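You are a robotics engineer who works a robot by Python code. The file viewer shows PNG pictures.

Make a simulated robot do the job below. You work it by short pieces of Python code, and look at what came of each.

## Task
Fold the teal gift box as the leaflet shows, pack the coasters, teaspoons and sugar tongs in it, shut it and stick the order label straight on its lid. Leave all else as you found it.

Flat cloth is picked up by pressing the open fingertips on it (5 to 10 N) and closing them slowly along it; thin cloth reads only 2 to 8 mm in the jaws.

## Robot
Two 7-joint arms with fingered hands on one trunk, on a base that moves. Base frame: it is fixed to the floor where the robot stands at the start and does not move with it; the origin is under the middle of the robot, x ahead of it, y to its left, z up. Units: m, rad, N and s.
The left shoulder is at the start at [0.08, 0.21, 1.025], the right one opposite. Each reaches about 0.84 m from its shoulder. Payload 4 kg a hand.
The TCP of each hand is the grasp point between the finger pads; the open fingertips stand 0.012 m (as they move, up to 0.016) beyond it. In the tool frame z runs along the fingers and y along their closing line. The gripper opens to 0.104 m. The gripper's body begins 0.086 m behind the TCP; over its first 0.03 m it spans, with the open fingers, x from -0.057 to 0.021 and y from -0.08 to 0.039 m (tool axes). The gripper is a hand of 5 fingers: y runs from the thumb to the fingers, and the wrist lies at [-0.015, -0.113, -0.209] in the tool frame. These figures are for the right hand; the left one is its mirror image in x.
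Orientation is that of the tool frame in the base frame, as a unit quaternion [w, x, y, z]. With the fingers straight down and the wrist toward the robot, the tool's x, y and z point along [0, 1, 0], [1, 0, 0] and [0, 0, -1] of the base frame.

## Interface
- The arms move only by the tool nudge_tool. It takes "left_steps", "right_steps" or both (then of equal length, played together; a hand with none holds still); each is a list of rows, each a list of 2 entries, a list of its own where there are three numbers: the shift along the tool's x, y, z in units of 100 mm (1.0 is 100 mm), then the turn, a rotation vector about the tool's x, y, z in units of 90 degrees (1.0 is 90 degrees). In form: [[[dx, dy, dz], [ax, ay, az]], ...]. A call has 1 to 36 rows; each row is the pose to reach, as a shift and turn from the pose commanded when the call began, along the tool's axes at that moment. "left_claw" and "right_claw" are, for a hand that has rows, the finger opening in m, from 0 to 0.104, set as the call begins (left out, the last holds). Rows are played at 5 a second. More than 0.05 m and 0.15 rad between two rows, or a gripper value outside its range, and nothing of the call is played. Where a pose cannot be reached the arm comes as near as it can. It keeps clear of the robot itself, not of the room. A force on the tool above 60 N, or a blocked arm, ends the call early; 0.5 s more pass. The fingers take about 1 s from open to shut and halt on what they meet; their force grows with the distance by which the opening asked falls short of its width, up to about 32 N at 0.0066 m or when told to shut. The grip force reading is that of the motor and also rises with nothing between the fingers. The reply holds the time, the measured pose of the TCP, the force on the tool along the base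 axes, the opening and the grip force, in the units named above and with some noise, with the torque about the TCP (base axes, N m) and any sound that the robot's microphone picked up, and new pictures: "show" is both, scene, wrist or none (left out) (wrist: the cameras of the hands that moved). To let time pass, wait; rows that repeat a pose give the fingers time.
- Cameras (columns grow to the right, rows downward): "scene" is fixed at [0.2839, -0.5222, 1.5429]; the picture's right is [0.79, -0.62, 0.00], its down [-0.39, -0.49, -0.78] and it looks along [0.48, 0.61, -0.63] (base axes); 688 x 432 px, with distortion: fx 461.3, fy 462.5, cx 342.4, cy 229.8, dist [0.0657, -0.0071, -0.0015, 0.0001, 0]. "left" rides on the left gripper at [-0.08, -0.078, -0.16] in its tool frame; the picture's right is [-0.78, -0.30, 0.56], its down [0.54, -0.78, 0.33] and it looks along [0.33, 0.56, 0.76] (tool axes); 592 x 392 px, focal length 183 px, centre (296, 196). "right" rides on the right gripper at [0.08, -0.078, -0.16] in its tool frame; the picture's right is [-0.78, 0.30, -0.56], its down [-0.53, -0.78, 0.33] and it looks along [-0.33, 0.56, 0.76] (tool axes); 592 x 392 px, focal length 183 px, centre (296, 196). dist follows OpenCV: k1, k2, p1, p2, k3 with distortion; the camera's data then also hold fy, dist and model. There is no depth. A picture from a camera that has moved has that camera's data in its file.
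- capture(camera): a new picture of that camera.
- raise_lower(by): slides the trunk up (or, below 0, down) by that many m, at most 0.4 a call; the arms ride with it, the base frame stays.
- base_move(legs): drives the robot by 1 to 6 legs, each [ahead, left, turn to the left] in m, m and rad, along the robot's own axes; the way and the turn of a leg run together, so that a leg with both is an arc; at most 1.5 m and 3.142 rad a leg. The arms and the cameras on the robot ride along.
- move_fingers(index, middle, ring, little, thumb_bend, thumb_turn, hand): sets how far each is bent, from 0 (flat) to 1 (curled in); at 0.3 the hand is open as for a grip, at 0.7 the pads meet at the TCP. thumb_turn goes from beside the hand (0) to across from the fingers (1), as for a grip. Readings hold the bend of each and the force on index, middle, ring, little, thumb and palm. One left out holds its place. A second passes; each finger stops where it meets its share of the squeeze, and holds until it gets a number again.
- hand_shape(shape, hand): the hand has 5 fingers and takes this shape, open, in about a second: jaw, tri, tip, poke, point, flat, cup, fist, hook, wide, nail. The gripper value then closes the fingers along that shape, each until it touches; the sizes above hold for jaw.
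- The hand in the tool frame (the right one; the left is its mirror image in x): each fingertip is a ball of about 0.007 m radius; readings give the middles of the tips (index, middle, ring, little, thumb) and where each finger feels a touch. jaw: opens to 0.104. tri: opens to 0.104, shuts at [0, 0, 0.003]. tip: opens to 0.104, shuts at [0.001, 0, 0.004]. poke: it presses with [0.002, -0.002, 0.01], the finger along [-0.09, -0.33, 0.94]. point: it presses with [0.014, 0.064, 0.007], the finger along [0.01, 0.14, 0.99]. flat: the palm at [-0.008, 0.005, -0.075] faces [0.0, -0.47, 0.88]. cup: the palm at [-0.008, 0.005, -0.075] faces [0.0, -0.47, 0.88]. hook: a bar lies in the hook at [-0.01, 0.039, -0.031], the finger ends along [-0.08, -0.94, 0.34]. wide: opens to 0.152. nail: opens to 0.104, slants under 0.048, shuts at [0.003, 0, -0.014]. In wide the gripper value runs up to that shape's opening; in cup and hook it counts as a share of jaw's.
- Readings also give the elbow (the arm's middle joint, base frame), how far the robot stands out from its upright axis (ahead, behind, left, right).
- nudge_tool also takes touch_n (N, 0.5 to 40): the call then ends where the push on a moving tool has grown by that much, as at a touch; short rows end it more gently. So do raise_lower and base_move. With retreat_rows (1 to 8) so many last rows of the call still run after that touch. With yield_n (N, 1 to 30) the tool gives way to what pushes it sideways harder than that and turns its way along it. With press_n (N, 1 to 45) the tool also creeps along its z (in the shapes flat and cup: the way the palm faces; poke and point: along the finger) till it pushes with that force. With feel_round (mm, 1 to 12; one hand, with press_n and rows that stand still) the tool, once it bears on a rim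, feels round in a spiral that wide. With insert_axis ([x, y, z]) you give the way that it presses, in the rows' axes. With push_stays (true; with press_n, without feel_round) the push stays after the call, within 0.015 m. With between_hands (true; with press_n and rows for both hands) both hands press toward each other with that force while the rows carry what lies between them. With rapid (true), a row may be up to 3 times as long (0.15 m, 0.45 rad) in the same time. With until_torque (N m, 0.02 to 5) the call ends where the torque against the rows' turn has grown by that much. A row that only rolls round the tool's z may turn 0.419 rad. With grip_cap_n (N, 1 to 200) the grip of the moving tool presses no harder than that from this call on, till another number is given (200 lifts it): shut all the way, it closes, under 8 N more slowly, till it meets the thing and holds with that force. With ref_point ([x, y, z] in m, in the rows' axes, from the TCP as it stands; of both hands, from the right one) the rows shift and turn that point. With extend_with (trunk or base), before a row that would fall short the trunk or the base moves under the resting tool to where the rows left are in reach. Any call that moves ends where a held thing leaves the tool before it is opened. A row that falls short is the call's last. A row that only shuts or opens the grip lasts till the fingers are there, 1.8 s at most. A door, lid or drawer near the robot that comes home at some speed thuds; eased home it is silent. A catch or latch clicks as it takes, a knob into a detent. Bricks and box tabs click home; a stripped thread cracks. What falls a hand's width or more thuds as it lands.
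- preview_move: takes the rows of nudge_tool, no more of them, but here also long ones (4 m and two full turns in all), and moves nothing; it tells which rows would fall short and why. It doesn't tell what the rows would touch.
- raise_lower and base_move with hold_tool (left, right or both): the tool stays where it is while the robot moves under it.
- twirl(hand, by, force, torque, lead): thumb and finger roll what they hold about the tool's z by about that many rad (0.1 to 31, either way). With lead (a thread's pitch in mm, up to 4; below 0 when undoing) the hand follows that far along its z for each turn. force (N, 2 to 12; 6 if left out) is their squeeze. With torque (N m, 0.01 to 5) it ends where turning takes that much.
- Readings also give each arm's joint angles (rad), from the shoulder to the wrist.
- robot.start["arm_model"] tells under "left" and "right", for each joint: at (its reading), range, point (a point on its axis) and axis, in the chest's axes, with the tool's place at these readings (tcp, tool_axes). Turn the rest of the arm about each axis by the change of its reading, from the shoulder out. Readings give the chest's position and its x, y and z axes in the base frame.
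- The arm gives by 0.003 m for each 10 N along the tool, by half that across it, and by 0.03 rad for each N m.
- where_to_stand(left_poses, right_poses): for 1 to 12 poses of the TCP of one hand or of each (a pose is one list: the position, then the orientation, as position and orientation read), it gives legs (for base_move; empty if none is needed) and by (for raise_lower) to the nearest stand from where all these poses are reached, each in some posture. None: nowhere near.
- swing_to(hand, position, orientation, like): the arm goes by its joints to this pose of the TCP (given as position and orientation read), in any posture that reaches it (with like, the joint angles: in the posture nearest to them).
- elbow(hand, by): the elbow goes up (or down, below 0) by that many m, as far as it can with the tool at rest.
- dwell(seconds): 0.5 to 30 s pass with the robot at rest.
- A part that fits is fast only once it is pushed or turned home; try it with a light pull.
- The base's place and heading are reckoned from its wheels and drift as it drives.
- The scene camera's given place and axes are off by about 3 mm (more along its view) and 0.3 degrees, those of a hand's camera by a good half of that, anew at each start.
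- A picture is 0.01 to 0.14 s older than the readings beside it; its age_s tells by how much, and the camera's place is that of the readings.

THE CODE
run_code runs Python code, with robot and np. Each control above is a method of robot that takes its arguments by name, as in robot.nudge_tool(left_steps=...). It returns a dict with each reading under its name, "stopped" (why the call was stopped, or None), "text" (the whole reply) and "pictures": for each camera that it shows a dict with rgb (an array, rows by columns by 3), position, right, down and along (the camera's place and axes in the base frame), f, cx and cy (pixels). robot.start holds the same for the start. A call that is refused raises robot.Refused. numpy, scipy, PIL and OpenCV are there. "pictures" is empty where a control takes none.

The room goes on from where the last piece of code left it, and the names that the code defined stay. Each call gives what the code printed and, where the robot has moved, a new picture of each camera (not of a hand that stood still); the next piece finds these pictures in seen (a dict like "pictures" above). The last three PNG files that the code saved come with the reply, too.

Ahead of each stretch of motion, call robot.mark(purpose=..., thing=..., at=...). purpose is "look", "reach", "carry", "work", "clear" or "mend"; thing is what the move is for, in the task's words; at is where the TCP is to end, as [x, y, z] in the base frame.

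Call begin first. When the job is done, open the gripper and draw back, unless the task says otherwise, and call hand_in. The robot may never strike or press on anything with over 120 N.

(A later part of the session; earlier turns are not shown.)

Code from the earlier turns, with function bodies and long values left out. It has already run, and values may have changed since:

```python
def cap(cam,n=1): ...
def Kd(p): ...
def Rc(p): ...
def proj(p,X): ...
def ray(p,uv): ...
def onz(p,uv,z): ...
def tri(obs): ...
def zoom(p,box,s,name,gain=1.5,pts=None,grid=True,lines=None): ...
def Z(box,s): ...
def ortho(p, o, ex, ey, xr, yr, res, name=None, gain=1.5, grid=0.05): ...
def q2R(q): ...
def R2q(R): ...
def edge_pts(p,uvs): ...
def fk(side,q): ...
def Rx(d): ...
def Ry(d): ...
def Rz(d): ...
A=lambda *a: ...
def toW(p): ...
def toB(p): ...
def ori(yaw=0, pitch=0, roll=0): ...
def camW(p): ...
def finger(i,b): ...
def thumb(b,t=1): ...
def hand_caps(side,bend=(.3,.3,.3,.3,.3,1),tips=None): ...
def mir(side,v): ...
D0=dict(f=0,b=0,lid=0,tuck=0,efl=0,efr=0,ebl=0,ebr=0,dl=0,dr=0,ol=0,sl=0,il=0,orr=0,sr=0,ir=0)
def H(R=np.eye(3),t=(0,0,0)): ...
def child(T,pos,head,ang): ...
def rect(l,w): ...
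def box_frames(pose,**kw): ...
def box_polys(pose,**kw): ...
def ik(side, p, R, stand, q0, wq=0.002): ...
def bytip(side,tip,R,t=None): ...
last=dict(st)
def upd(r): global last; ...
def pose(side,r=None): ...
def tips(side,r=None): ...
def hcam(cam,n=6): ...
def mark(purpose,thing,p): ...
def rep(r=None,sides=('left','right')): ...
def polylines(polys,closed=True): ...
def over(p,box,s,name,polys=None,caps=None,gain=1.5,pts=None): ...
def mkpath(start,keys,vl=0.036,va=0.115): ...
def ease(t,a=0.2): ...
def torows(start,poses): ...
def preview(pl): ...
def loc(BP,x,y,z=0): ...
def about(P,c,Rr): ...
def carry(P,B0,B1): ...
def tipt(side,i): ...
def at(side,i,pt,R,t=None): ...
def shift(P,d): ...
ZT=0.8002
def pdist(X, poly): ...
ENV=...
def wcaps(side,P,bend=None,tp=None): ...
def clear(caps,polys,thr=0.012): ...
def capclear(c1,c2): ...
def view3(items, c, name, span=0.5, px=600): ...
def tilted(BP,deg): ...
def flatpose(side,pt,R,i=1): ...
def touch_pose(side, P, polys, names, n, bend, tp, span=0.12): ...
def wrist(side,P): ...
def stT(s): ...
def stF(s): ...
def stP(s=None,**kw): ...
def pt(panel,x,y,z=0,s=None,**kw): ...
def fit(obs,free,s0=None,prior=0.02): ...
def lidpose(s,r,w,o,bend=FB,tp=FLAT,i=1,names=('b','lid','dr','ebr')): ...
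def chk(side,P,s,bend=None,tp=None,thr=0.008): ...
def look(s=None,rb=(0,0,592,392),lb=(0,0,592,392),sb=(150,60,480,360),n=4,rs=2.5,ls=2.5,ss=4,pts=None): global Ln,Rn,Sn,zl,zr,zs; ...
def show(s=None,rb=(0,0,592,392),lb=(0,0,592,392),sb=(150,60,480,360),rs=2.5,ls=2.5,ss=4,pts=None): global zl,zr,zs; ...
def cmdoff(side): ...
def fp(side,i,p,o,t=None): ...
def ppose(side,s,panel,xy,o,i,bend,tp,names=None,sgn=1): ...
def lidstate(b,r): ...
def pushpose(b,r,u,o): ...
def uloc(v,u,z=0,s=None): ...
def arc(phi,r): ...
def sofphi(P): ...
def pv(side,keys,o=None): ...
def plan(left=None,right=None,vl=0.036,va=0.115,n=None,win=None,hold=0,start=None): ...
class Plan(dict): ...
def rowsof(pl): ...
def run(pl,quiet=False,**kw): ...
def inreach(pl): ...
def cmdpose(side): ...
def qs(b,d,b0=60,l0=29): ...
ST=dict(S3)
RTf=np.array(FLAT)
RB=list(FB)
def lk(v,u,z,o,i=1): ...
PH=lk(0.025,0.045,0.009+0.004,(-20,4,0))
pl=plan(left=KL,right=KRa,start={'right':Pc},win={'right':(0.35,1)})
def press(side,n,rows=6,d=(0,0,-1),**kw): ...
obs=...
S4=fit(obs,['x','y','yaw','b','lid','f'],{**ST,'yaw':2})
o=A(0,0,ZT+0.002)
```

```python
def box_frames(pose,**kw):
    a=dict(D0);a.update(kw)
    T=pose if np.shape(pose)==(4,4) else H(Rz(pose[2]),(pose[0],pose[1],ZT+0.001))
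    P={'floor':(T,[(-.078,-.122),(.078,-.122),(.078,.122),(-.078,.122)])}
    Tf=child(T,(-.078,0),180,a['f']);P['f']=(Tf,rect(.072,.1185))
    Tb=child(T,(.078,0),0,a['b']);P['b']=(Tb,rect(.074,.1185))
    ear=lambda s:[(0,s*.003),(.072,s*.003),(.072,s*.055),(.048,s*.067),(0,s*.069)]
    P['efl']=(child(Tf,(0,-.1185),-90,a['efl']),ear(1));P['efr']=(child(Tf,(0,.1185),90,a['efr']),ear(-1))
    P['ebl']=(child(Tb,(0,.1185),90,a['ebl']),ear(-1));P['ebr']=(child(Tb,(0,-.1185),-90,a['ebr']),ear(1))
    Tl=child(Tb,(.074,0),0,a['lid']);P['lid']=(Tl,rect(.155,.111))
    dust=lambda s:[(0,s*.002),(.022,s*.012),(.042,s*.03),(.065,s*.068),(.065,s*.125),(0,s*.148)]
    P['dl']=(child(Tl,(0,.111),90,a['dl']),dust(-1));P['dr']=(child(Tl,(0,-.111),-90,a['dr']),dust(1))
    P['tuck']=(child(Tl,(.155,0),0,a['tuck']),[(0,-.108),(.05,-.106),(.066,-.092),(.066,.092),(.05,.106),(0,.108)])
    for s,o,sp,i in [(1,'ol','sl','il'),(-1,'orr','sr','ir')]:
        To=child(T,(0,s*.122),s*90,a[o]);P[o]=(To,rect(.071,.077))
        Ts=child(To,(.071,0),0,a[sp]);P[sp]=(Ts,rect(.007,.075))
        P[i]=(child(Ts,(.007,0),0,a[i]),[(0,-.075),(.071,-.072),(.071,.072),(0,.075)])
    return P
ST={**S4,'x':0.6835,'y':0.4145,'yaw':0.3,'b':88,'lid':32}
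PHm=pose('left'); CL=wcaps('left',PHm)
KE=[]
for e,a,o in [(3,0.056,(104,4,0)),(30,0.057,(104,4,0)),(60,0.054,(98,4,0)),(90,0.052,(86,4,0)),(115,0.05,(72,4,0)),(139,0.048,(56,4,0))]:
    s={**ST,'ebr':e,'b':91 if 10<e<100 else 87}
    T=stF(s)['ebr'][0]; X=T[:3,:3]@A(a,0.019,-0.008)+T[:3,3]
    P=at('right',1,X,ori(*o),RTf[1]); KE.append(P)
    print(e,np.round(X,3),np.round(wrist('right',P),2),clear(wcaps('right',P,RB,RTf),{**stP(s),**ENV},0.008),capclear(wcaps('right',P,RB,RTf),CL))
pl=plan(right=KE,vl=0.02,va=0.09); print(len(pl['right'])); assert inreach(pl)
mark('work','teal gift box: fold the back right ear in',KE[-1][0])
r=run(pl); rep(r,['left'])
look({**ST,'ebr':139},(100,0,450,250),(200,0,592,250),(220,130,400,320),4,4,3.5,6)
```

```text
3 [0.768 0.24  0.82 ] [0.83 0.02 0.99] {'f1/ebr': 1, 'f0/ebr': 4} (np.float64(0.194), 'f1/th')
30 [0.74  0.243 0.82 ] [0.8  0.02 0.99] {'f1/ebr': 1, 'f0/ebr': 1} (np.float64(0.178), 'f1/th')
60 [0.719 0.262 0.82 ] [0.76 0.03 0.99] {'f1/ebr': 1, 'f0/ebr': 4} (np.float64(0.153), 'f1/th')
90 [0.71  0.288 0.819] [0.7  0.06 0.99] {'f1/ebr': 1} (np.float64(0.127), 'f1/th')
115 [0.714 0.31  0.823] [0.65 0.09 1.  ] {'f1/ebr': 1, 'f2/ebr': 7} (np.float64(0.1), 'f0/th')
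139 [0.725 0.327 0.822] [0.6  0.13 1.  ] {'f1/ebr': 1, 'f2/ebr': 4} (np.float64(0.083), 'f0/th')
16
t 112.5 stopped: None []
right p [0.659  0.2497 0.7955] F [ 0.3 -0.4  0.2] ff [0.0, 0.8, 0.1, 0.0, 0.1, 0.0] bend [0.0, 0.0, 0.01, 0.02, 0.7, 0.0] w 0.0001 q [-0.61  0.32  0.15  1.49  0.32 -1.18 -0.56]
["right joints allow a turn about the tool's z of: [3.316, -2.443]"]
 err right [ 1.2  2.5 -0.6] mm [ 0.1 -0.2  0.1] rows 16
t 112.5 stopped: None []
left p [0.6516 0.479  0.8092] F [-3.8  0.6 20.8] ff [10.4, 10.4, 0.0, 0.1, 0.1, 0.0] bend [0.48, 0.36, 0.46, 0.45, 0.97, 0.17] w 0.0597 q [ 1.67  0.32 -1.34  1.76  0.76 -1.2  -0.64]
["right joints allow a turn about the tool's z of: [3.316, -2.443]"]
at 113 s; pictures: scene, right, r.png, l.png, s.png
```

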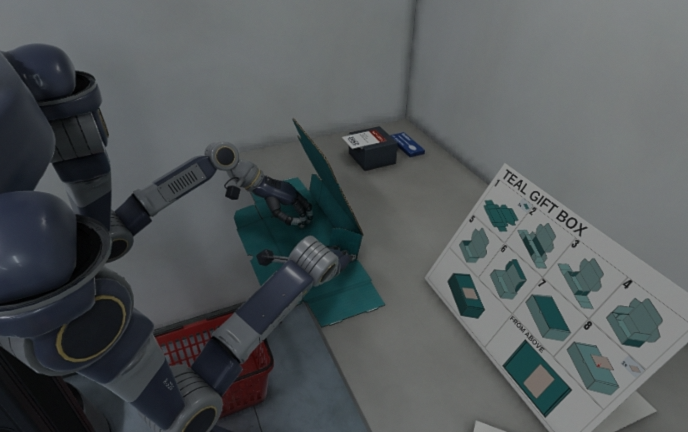

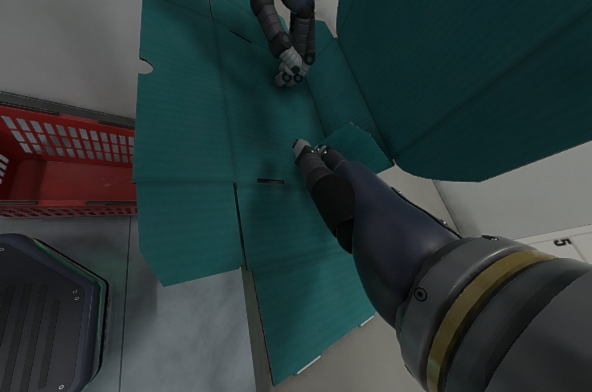

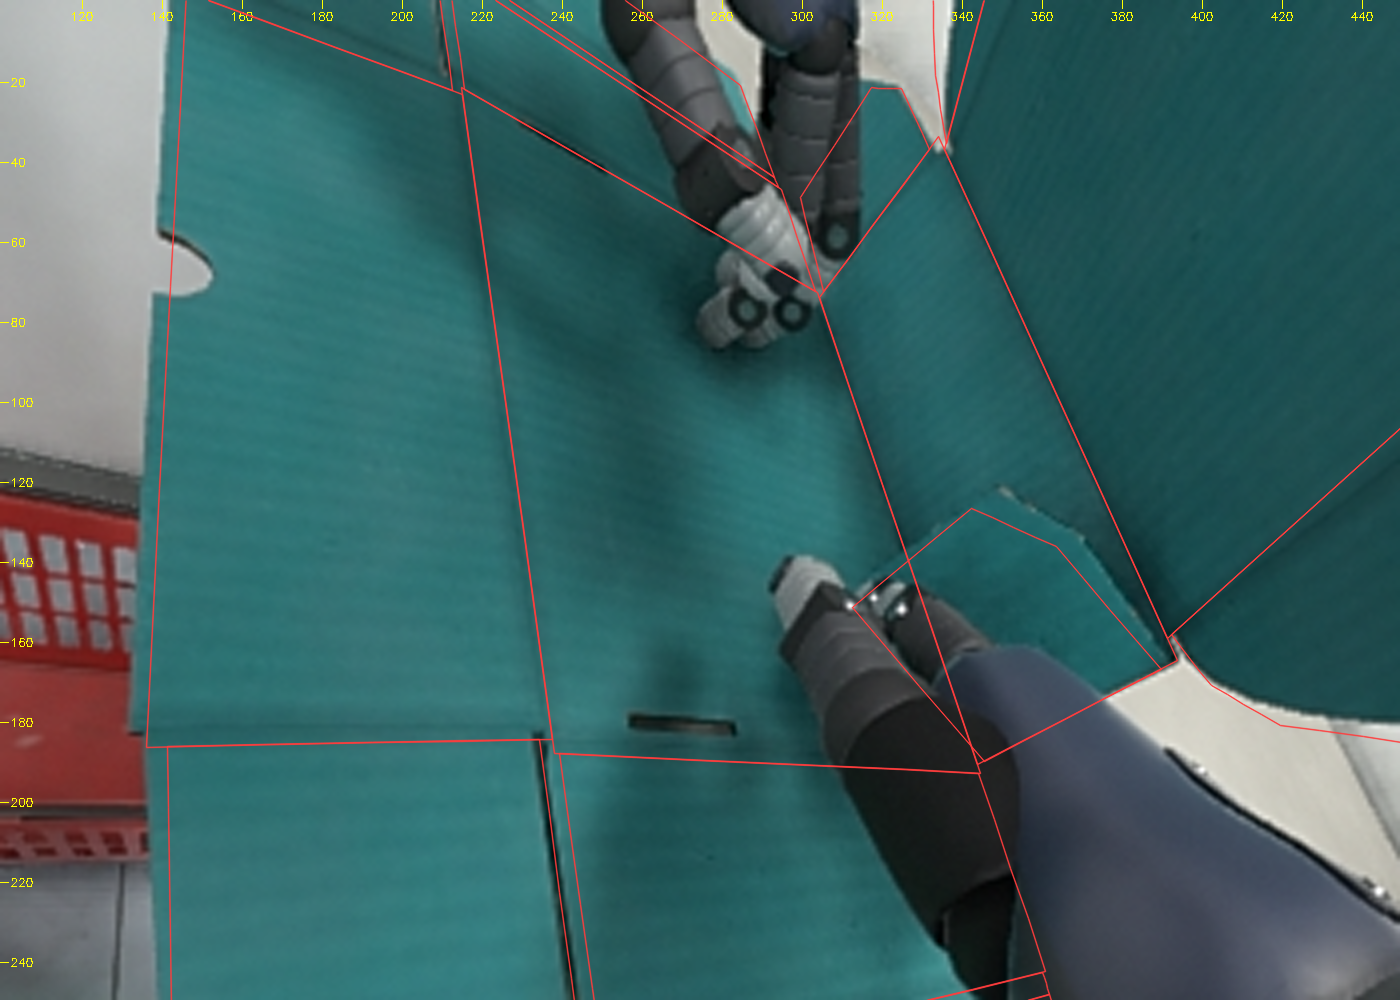

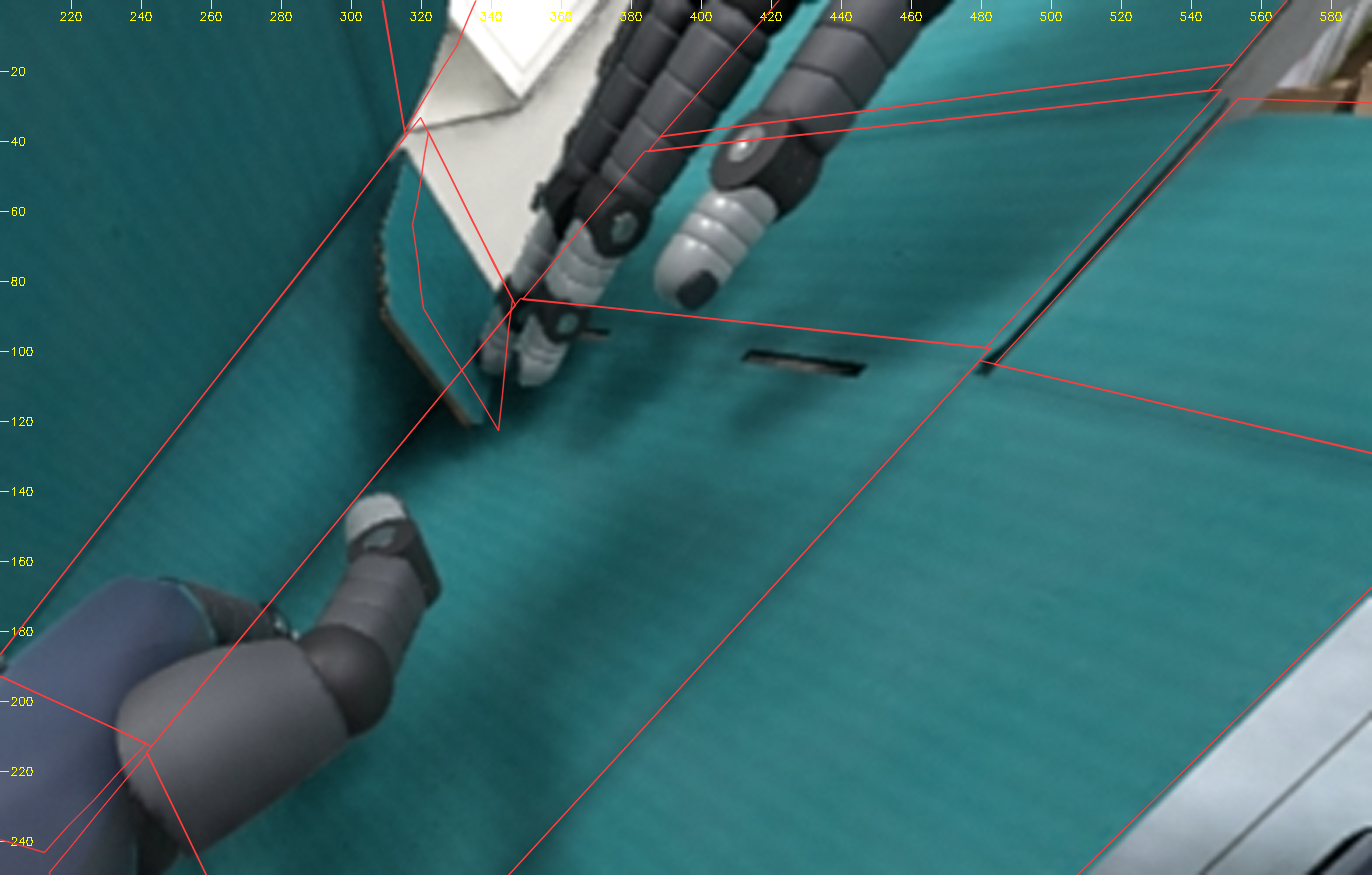

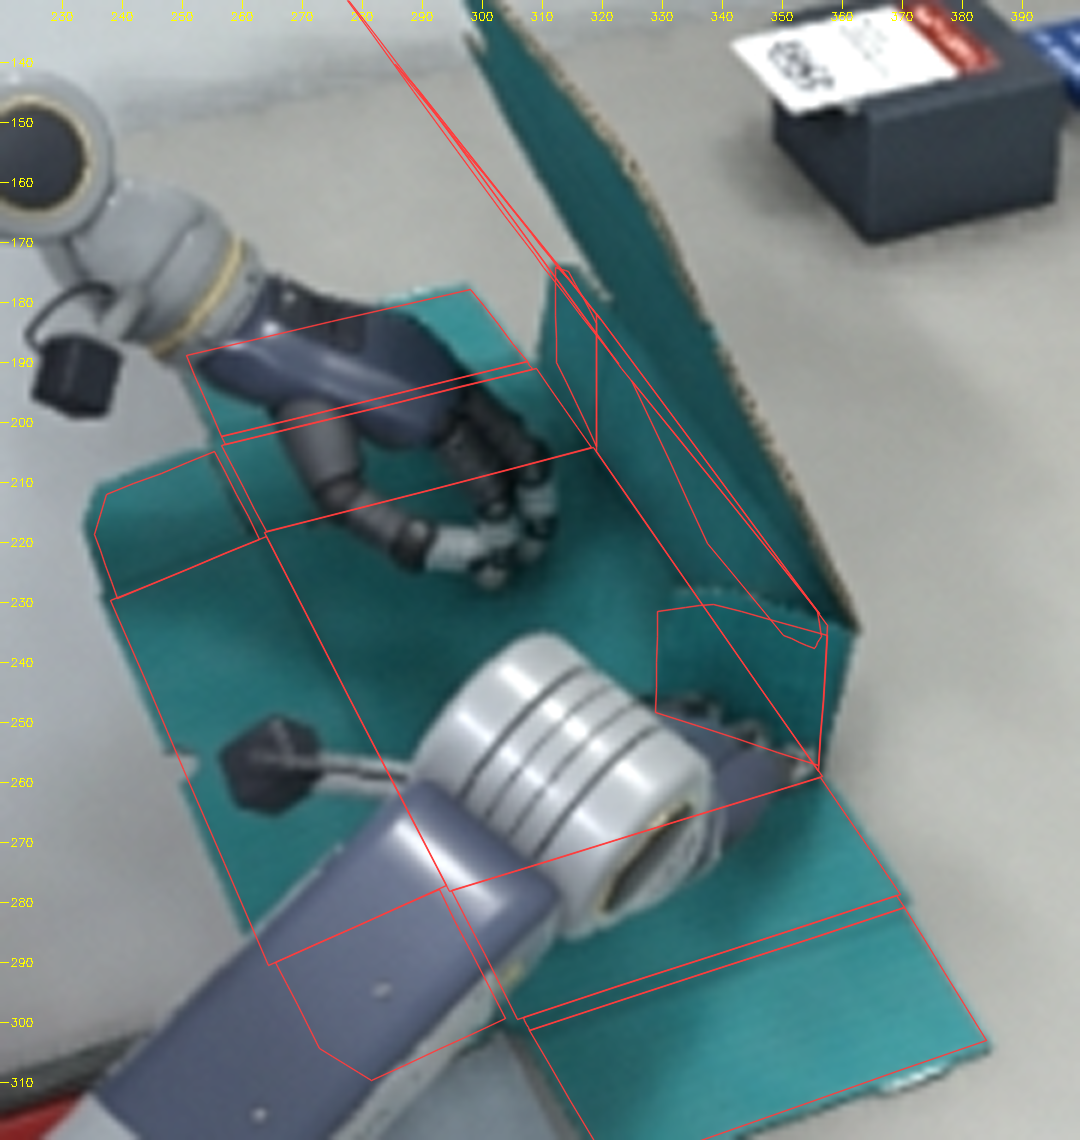

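```python
ST={**ST,'y':0.4155,'x':0.683,'ebr':70}
def rk(p,o,i=1): return at('right',i,p,ori(*o),RTf[i])
def frontkeys(hd,u=0.06):
    K=[]
    for f,r_,pit in [(-12,0.058,20),(20,0.058,18),(50,0.058,14),(85,0.058,8),(115,0.058,2),(137,0.058,-3)]:
        s={**ST,'f':f}
        P,who,xy=ppose('right',s,'f',(r_,u),(hd,pit,0),1,RB,RTf,names=['f','efr'],sgn=1); K.append(P)
        print(f,who,xy,np.round(P[0]+P[1]@RTf[1],3),np.round(wrist('right',P),2),clear(wcaps('right',P,RB,RTf),{**stP(s),**ENV},0.008),capclear(wcaps('right',P,RB,RTf),CL))
    return K
KF=frontkeys(34)
Kgo=[rk((0.695,0.29,0.824),(66,5,0)),rk((0.65,0.235,0.84),(62,8,0)),rk((0.545,0.225,0.84),(52,14,0)),rk((0.505,0.27,0.795),(44,19,0)),rk((0.515,0.325,0.768),(38,20,0)),shift(KF[0],(0,0,-0.008))]
print(pv('right',Kgo+KF))
pl=plan(right=Kgo)
print([min(list(clear(wcaps('right',P,RB,RTf),{**stP(ST),**ENV},0.1).values())+[99]) for P in pl['right']])
print([tuple(np.round(wrist('right',P),2)) for P in Kgo])
```

```text
-12 f2/f [0.078 0.098] [0.554 0.355 0.765] [0.33 0.2  0.87] {'f2/f': 0, 'f3/f': 2, 'f3/efr': 3, 'f1/f': 4} (np.float64(0.142), 'f1/th')
20 f2/f [0.073 0.092] [0.546 0.355 0.808] [0.33 0.2  0.92] {'f2/f': 0, 'f3/f': 2, 'f3/efr': 3, 'f1/f': 4} (np.float64(0.126), 'f1/th')
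50 f2/f [0.057 0.082] [0.559 0.355 0.838] [0.35 0.21 0.97] {'f2/f': 0, 'f1/f': 5, 'f3/f': 5, 'f3/efr': 6} (np.float64(0.106), 'f1/th')
85 f2/f [0.061 0.082] [0.588 0.355 0.858] [0.39 0.21 1.02] {'f2/f': 0, 'f1/f': 5} (np.float64(0.079), 'f1/th')
115 f2/f [0.064 0.082] [0.621 0.355 0.858] [0.44 0.23 1.04] {'f2/f': 0, 'f1/f': 2} (np.float64(0.056), 'f1/th')
137 f1/f [0.058 0.06 ] [0.643 0.355 0.846] [0.47 0.23 1.05] {'f1/f': 0, 'f2/f': 0} (np.float64(0.046), 'f0/th')
every row is in reach
[-9, -8, -5, 13, 31, 34, 37, 41, 40, 30, 21, 17, 17, 15, 11, 8]
[(np.float64(0.6), np.float64(0.07), np.float64(0.99)), (np.float64(0.54), np.float64(0.02), np.float64(1.0)), (np.float64(0.39), np.float64(0.02), np.float64(0.97)), (np.float64(0.31), np.float64(0.08), np.float64(0.9)), (np.float64(0.3), np.float64(0.16), np.float64(0.87)), (np.float64(0.33), np.float64(0.2), np.float64(0.86))]
at 113 s; pictures: scene
```

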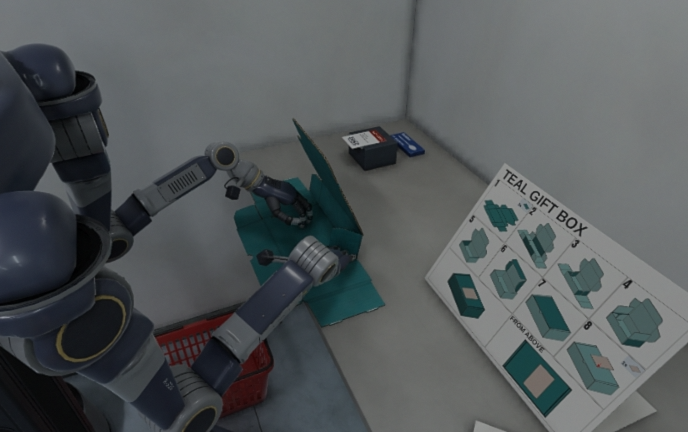

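```python
for f in (80,95,105,115,125,135,141): print(f,clear(CL,{'f':stP(ST,f=f)['f']},0.02))
KF=frontkeys(30,0.05)
Kgo=[rk((0.695,0.29,0.824),(62,5,0)),rk((0.65,0.24,0.84),(58,8,0)),rk((0.545,0.235,0.84),(50,14,0)),rk((0.507,0.28,0.795),(42,19,0)),rk((0.517,0.335,0.768),(35,20,0)),shift(KF[0],(0,0,-0.006))]
print(pv('right',Kgo+KF))
pl=plan(right=Kgo); assert inreach(pl)
mark('reach','teal gift box: under the front wall',Kgo[-1][0])
r=run(pl)
look(ST,(100,0,500,250),(200,0,592,250),(220,130,400,320),4,3.5,3.5,6)
```

```text
80 {}
95 {'th/f': 9}
105 {'th/f': 2}
115 {'th/f': 2, 'palm/f': 18}
125 {'th/f': 2, 'palm/f': 18, 'f0/f': 19}
135 {'th/f': 5, 'f0/f': 11}
141 {'f0/f': 7, 'th/f': 9}
-12 f2/f [0.076 0.084] [0.553 0.365 0.766] [0.32 0.23 0.87] {'f2/f': 0, 'f3/f': 2, 'f1/f': 3, 'f3/efr': 8} (np.float64(0.138), 'f1/th')
20 f2/f [0.073 0.08 ] [0.546 0.365 0.809] [0.32 0.23 0.92] {'f2/f': 0, 'f1/f': 3, 'f3/f': 4} (np.float64(0.121), 'f1/th')
50 f2/f [0.058 0.072] [0.56  0.365 0.839] [0.34 0.23 0.97] {'f2/f': 0, 'f1/f': 4, 'f3/f': 7} (np.float64(0.101), 'f1/th')
85 f2/f [0.061 0.072] [0.59  0.365 0.858] [0.38 0.24 1.02] {'f2/f': 0, 'f1/f': 3} (np.float64(0.072), 'th/cam')
115 f2/f [0.063 0.072] [0.622 0.365 0.857] [0.43 0.25 1.04] {'f2/f': 0, 'f1/f': 1} (np.float64(0.048), 'f1/th')
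137 f1/f [0.058 0.05 ] [0.643 0.365 0.846] [0.46 0.26 1.05] {'f1/f': 0, 'f2/f': 1} (np.float64(0.037), 'f0/th')
every row is in reach
t 117.2 stopped: None []
right p [0.4669 0.3274 0.7061] F [-0.7 -0.2 -0.6] ff [0.1, 0.0, 0.0, 0.0, 0.0, 0.1] bend [0.0, 0.0, 0.01, 0.02, 0.7, 0.0] w 0.0001 q [ 0.43 -0.57 -1.13  1.44 -1.34 -0.36  0.93]
["right joints allow a turn about the tool's z of: [0.0, -4.887]"]
 err right [-0.6 -0.3 -0.2] mm [-0.1 -0.   0. ] rows 16
at 117 s; pictures: scene, right, r.png, l.png, s.png
```

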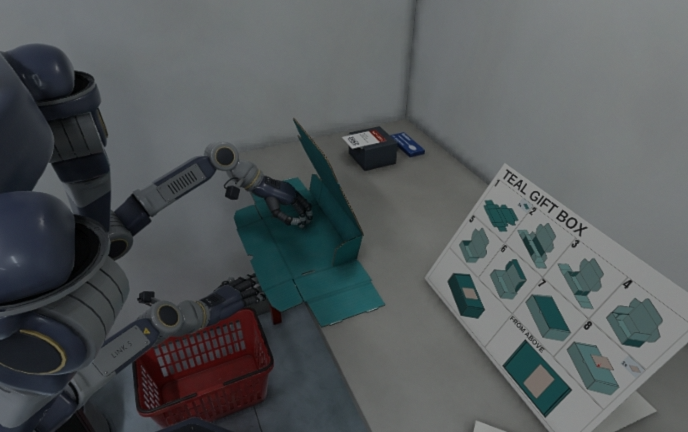

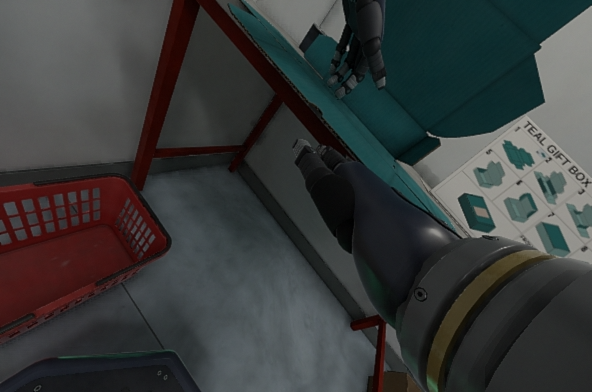

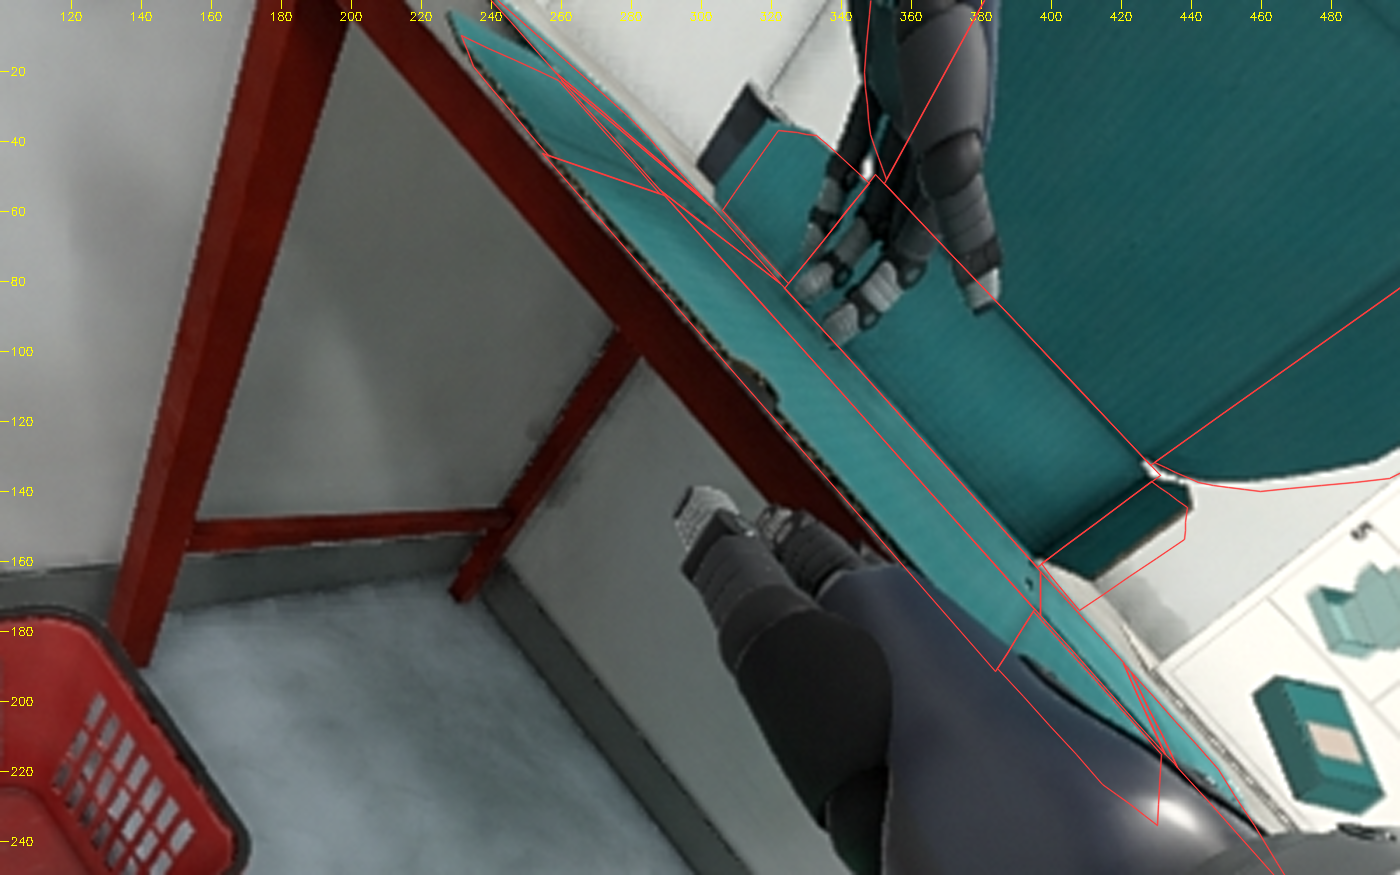

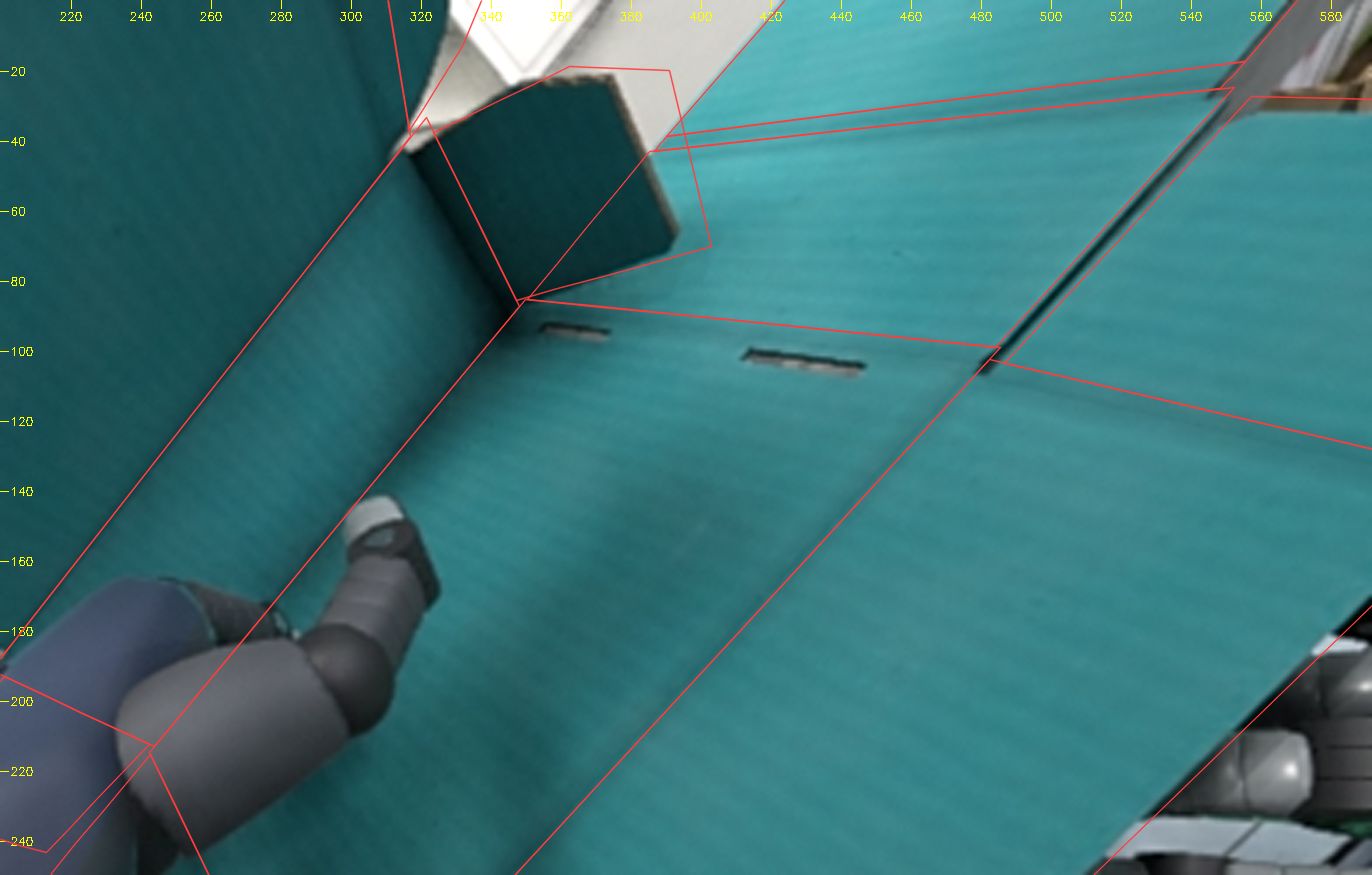

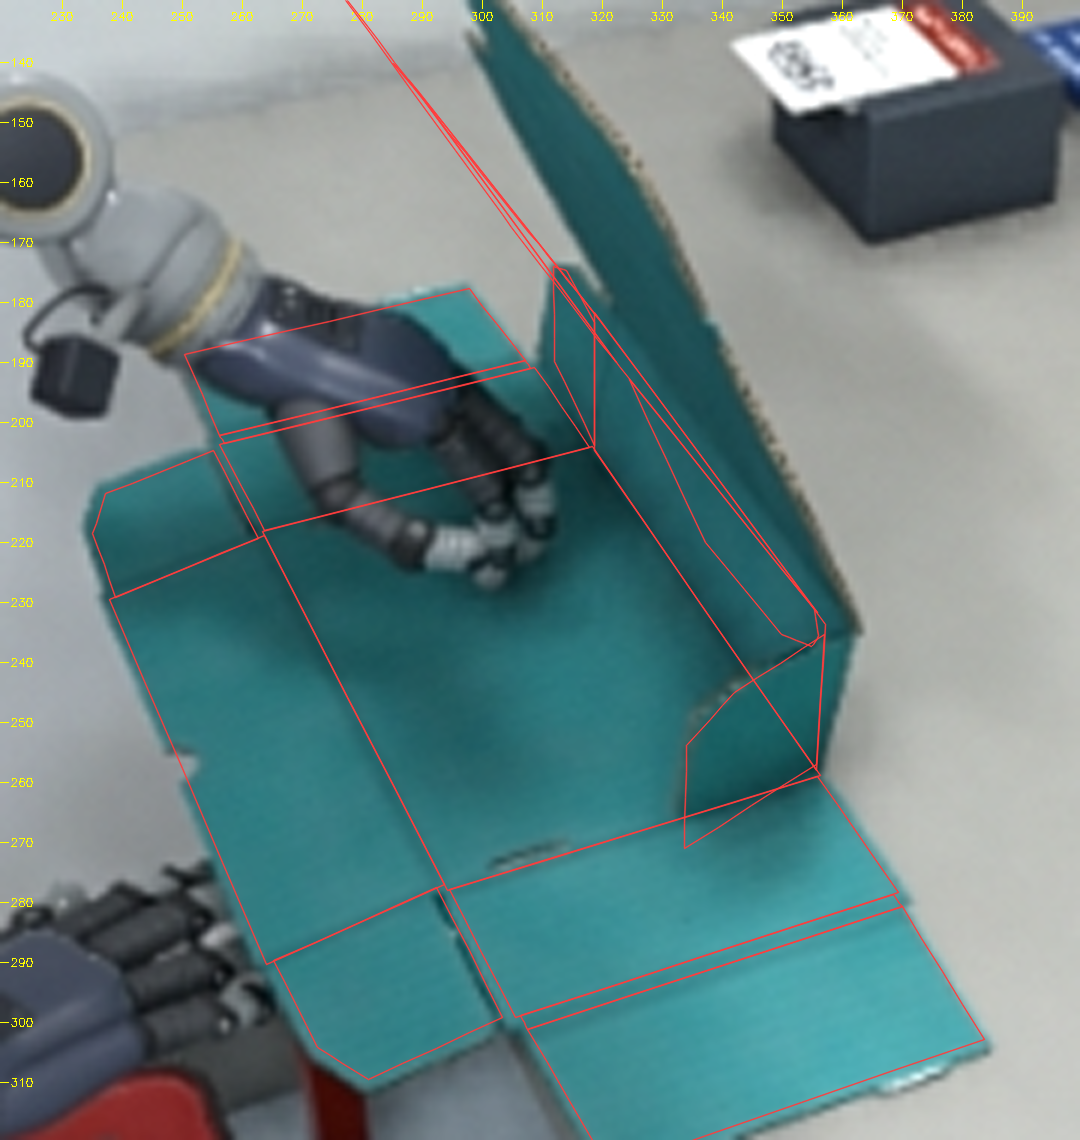

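```python
obs=[(Sn,'b',(0.074,-0.1185),(362.5,235.5)),(Sn,'tuck',(0.066,0.092),(294,119.5)),(Sn,'ebr',(0.072,0.003),(332.5,265.5)),(Rn,'b',(0.074,-0.1185),(429,134)),(Rn,'ebr',(0.072,0.003),(412,165)),(Rn,'ebr',(0.048,0.067),(439,138)),(Ln,'ebr',(0.072,0.003),(392,68)),(Ln,'ebr',(0.072,0.055),(374,22)),(Ln,'b',(0.074,-0.1185),(314,41))]
ST=fit(obs,['b','lid','ebr'],ST)
Pm=pose('left'); tm=tips('left')[1]
for dp in (8,12,16):
    P2=about(Pm,tm,Rz(-10)@Ry(dp)@Rz(10)); C2=wcaps('left',P2)
    print(dp,np.round((np.array(last['left_fingertips'])@P2[1].T+P2[0])[:,2]-ZT,4),[clear(C2,{'f':stP(ST,f=f)['f']},0.03) for f in (115,141)],clear(C2,{k:v for k,v in stP(ST,b=88).items() if k in('lid','tuck','dl','b')},0.03),capclear(C2,wcaps('right',KF[-1],RB,RTf)))
```

```text
{'b': 78.1, 'lid': 32.8, 'ebr': 79.3}
res [2.9 2.5 2.  2.  2.  0.4 2.4 4.  5.5]
8 [0.0112 0.01   0.0146 0.0263 0.0669] [{'th/f': 12, 'palm/f': 29}, {'f0/f': 13, 'th/f': 14, 'f2/f': 26, 'f1/f': 27}] {} (np.float64(0.043), 'th/f0')
12 [0.0123 0.01   0.0154 0.0266 0.0685] [{'th/f': 18}, {'f0/f': 15, 'th/f': 17, 'f2/f': 28}] {} (np.float64(0.045), 'th/f1')
16 [0.0135 0.01   0.0161 0.0268 0.0699] [{'th/f': 23}, {'f0/f': 18, 'th/f': 20}] {'wrist/tuck': 20, 'palm/lid': 25, 'palm/dl': 27} (np.float64(0.047), 'th/f1')
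at 117 s; pictures: none, as the robot has not moved
```

```python
P2=about(Pm,tm,Rz(-10)@Ry(9)@Rz(10))
pl=plan(left=[P2],n=4,hold=1); assert inreach(pl)
mark('work','teal gift box: hold the floor down',P2[0])
r=run(pl,press_n=23,push_stays=True,insert_axis=[float(x) for x in Pm[1].T@A(0,0,-1)])
CL=wcaps('left',pose('left')); print(np.round(tips('left'),4),[clear(CL,{'f':stP(ST,f=f)['f']},0.03) for f in (115,141)])
s={**ST,'f':139}; KF[-1]=ppose('right',s,'f',(0.058,0.05),(30,-3,0),1,RB,RTf,names=['f','efr'],sgn=1)[0]
pl=plan(right=KF,vl=0.022,hold=2); assert inreach(pl)
mark('work','teal gift box: raise the front wall',KF[-1][0])
r=run(pl); rep(r,['left'])
look(s,(100,0,500,250),(200,0,592,250),(220,130,400,320),4,3.5,3.5,6)
```

```text
t 118.5 stopped: None []
left p [0.653  0.4785 0.815 ] F [-2.3  1.2 25.7] ff [0.1, 26.4, 0.0, 0.0, 0.0, 0.0] bend [0.48, 0.36, 0.46, 0.45, 0.97, 0.18] w 0.0602 q [ 1.46  0.47 -1.27  1.73  0.74 -1.29 -0.43]
["left joints allow a turn about the tool's z of: [2.967, -1.92]"]
 err left [ 1.4 -0.8 -2.4] mm [ 0.5 -1.1  0.2] rows 5
[[0.6846 0.4612 0.8102]
 [0.7061 0.472  0.8093]
 [0.6979 0.4913 0.8136]
 [0.7069 0.5052 0.8255]
 [0.6706 0.4114 0.8647]] [{'th/f': 11, 'palm/f': 29}, {'th/f': 13, 'f0/f': 13, 'f2/f': 27, 'f1/f': 28}]
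t 122.9 stopped: None []
right p [0.5466 0.322  0.8344] F [-3.6  1.5 -0.4] ff [0.0, 3.0, 0.0, 0.0, 0.0, 0.0] bend [0.0, 0.0, 0.0, 0.03, 0.7, 0.0] w 0.0001 q [-0.32  0.47 -0.92  1.66 -0.02 -1.49  0.73]
["right joints allow a turn about the tool's z of: [1.047, -3.491]"]
 err right [-0.1  0.7  3.1] mm [ 0.3 -0.4  0.4] rows 13
t 122.9 stopped: None []
left p [0.6536 0.4784 0.8149] F [-0.5 -0.8 24.2] ff [0.0, 23.9, 0.0, 0.0, 0.1, 0.0] bend [0.48, 0.33, 0.46, 0.45, 0.96, 0.17] w 0.0594 q [ 1.46  0.47 -1.27  1.73  0.74 -1.29 -0.43]
["right joints allow a turn about the tool's z of: [1.047, -3.491]"]
at 123 s; pictures: scene, right, left, r.png, l.png, s.png
```

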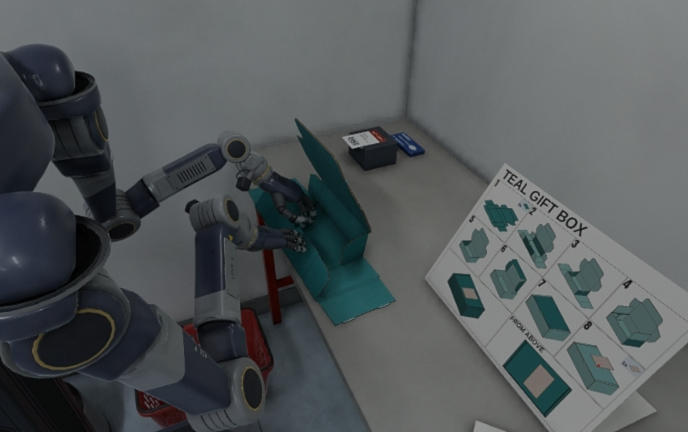

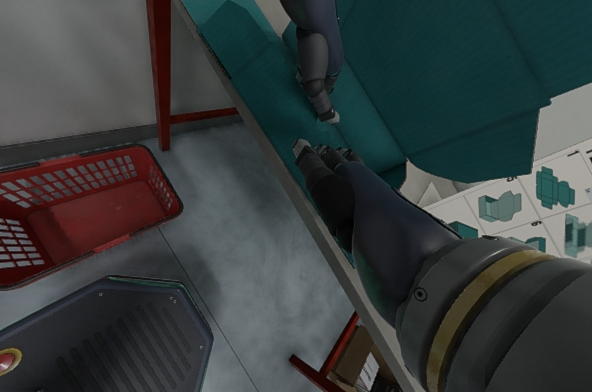

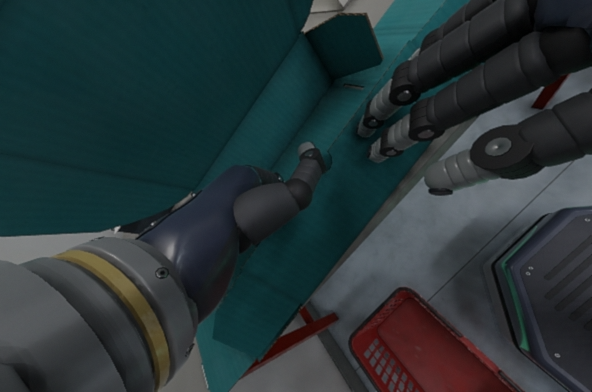

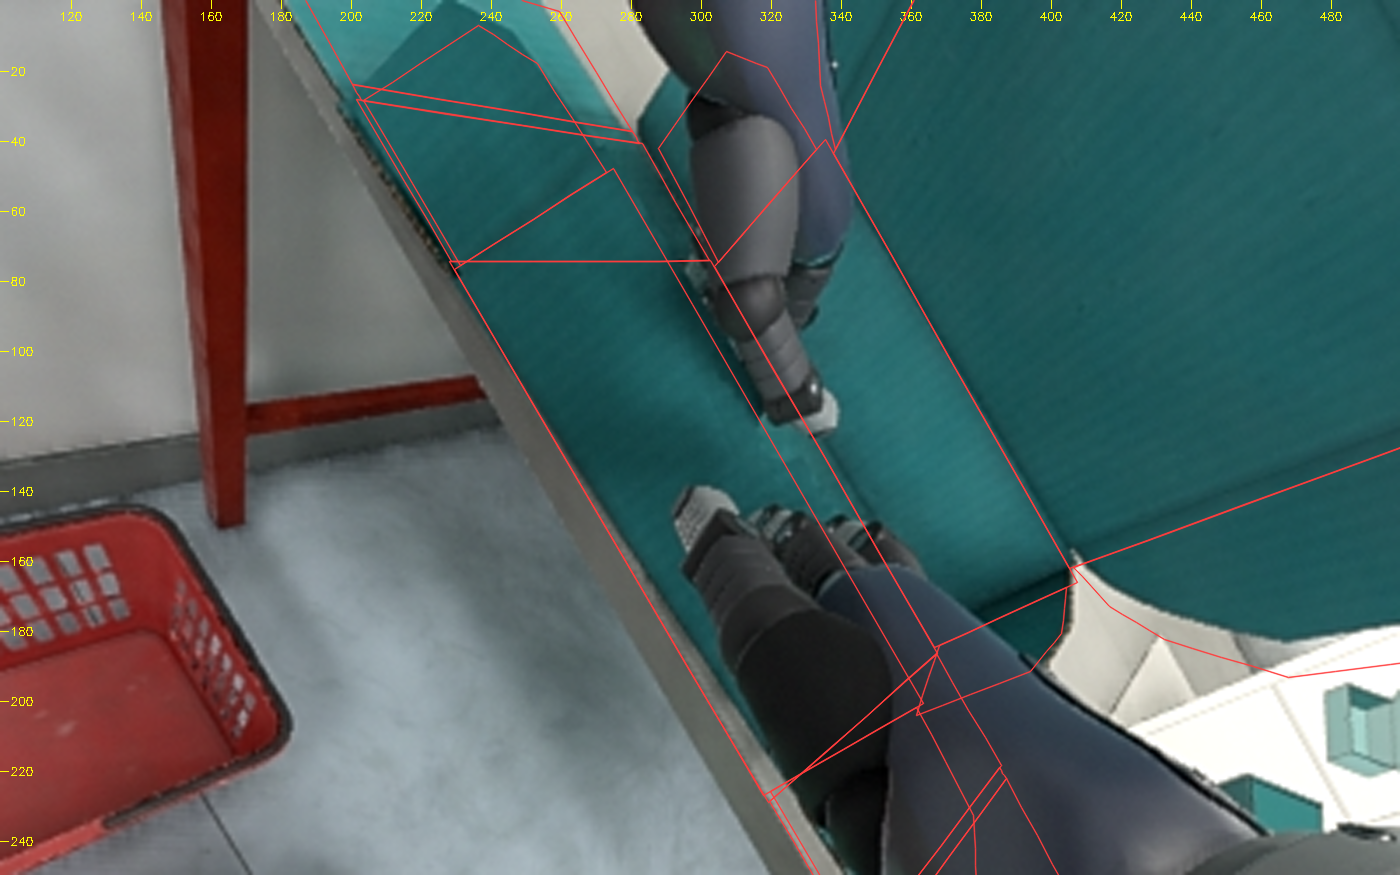

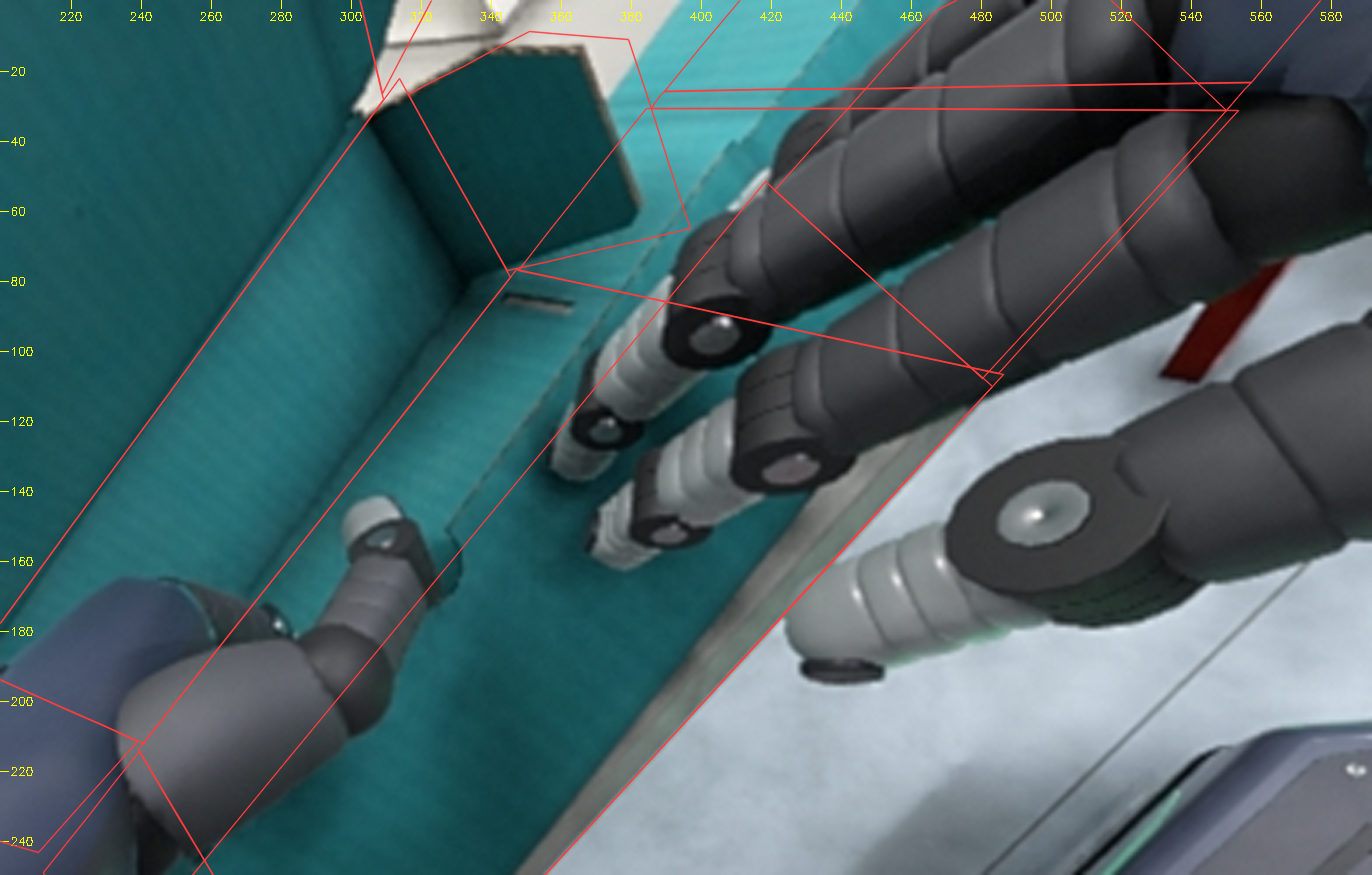

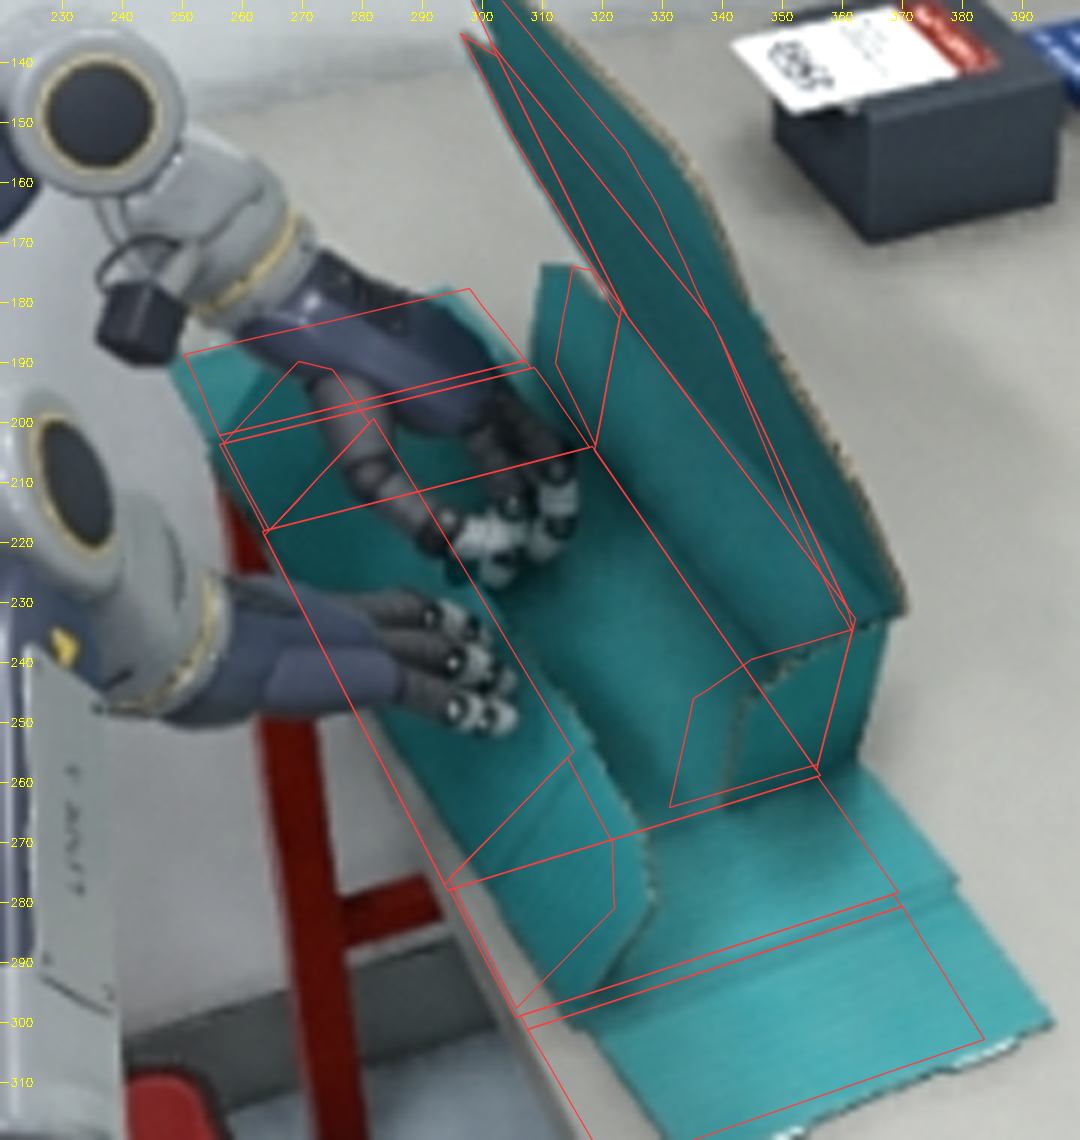

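```python
obs=[(Sn,'ir',(0.071,0.072),(395,300)),(Sn,'il',(0.071,-0.072),(294.5,177)),(Sn,'il',(0.071,0.072),(247.5,190.5)),(Sn,'floor',(0.078,-0.122),(362.5,256.5)),(Sn,'orr',(0.071,-0.077),(315,301)),(Sn,'b',(0.074,-0.1185),(368,232.5)),
(Sn,'efr',(0.072,-0.055),(329,281)),(Sn,'efr',(0.048,-0.067),(327,268.5)),(Sn,'f',(0.072,0.1185),(319,254)),(Ln,'floor',(0.078,-0.122),(332,79)),(Ln,'ebr',(0.072,0.003),(382,61)),(Ln,'f',(0.072,0.1185),(409,41)),(Rn,'ol',(0.071,0.077),(196,29)),(Rn,'efl',(0.072,0.055),(231,-1)),(Rn,'b',(0.074,-0.1185),(406,160))]
S5=fit(obs,['x','y','yaw','b','f','ebr','efr'],{**ST,'f':130,'yaw':5})
print(np.round(tips('right'),4))
```

```text
{'x': 0.6899, 'y': 0.4162, 'yaw': 4.2, 'b': 75.7, 'f': 130.9, 'ebr': 78.2, 'efr': 2.8}
res [3.8 1.2 0.6 2.1 3.5 3.6 3.1 1.8 2.3 4.3 0.  0.4 3.2 2.7 2.1]
[[0.6239 0.3821 0.8552]
 [0.6473 0.3682 0.8552]
 [0.6481 0.3438 0.8541]
 [0.6376 0.313  0.864 ]
 [0.575  0.3868 0.8789]]
at 123 s; pictures: none, as the robot has not moved
```

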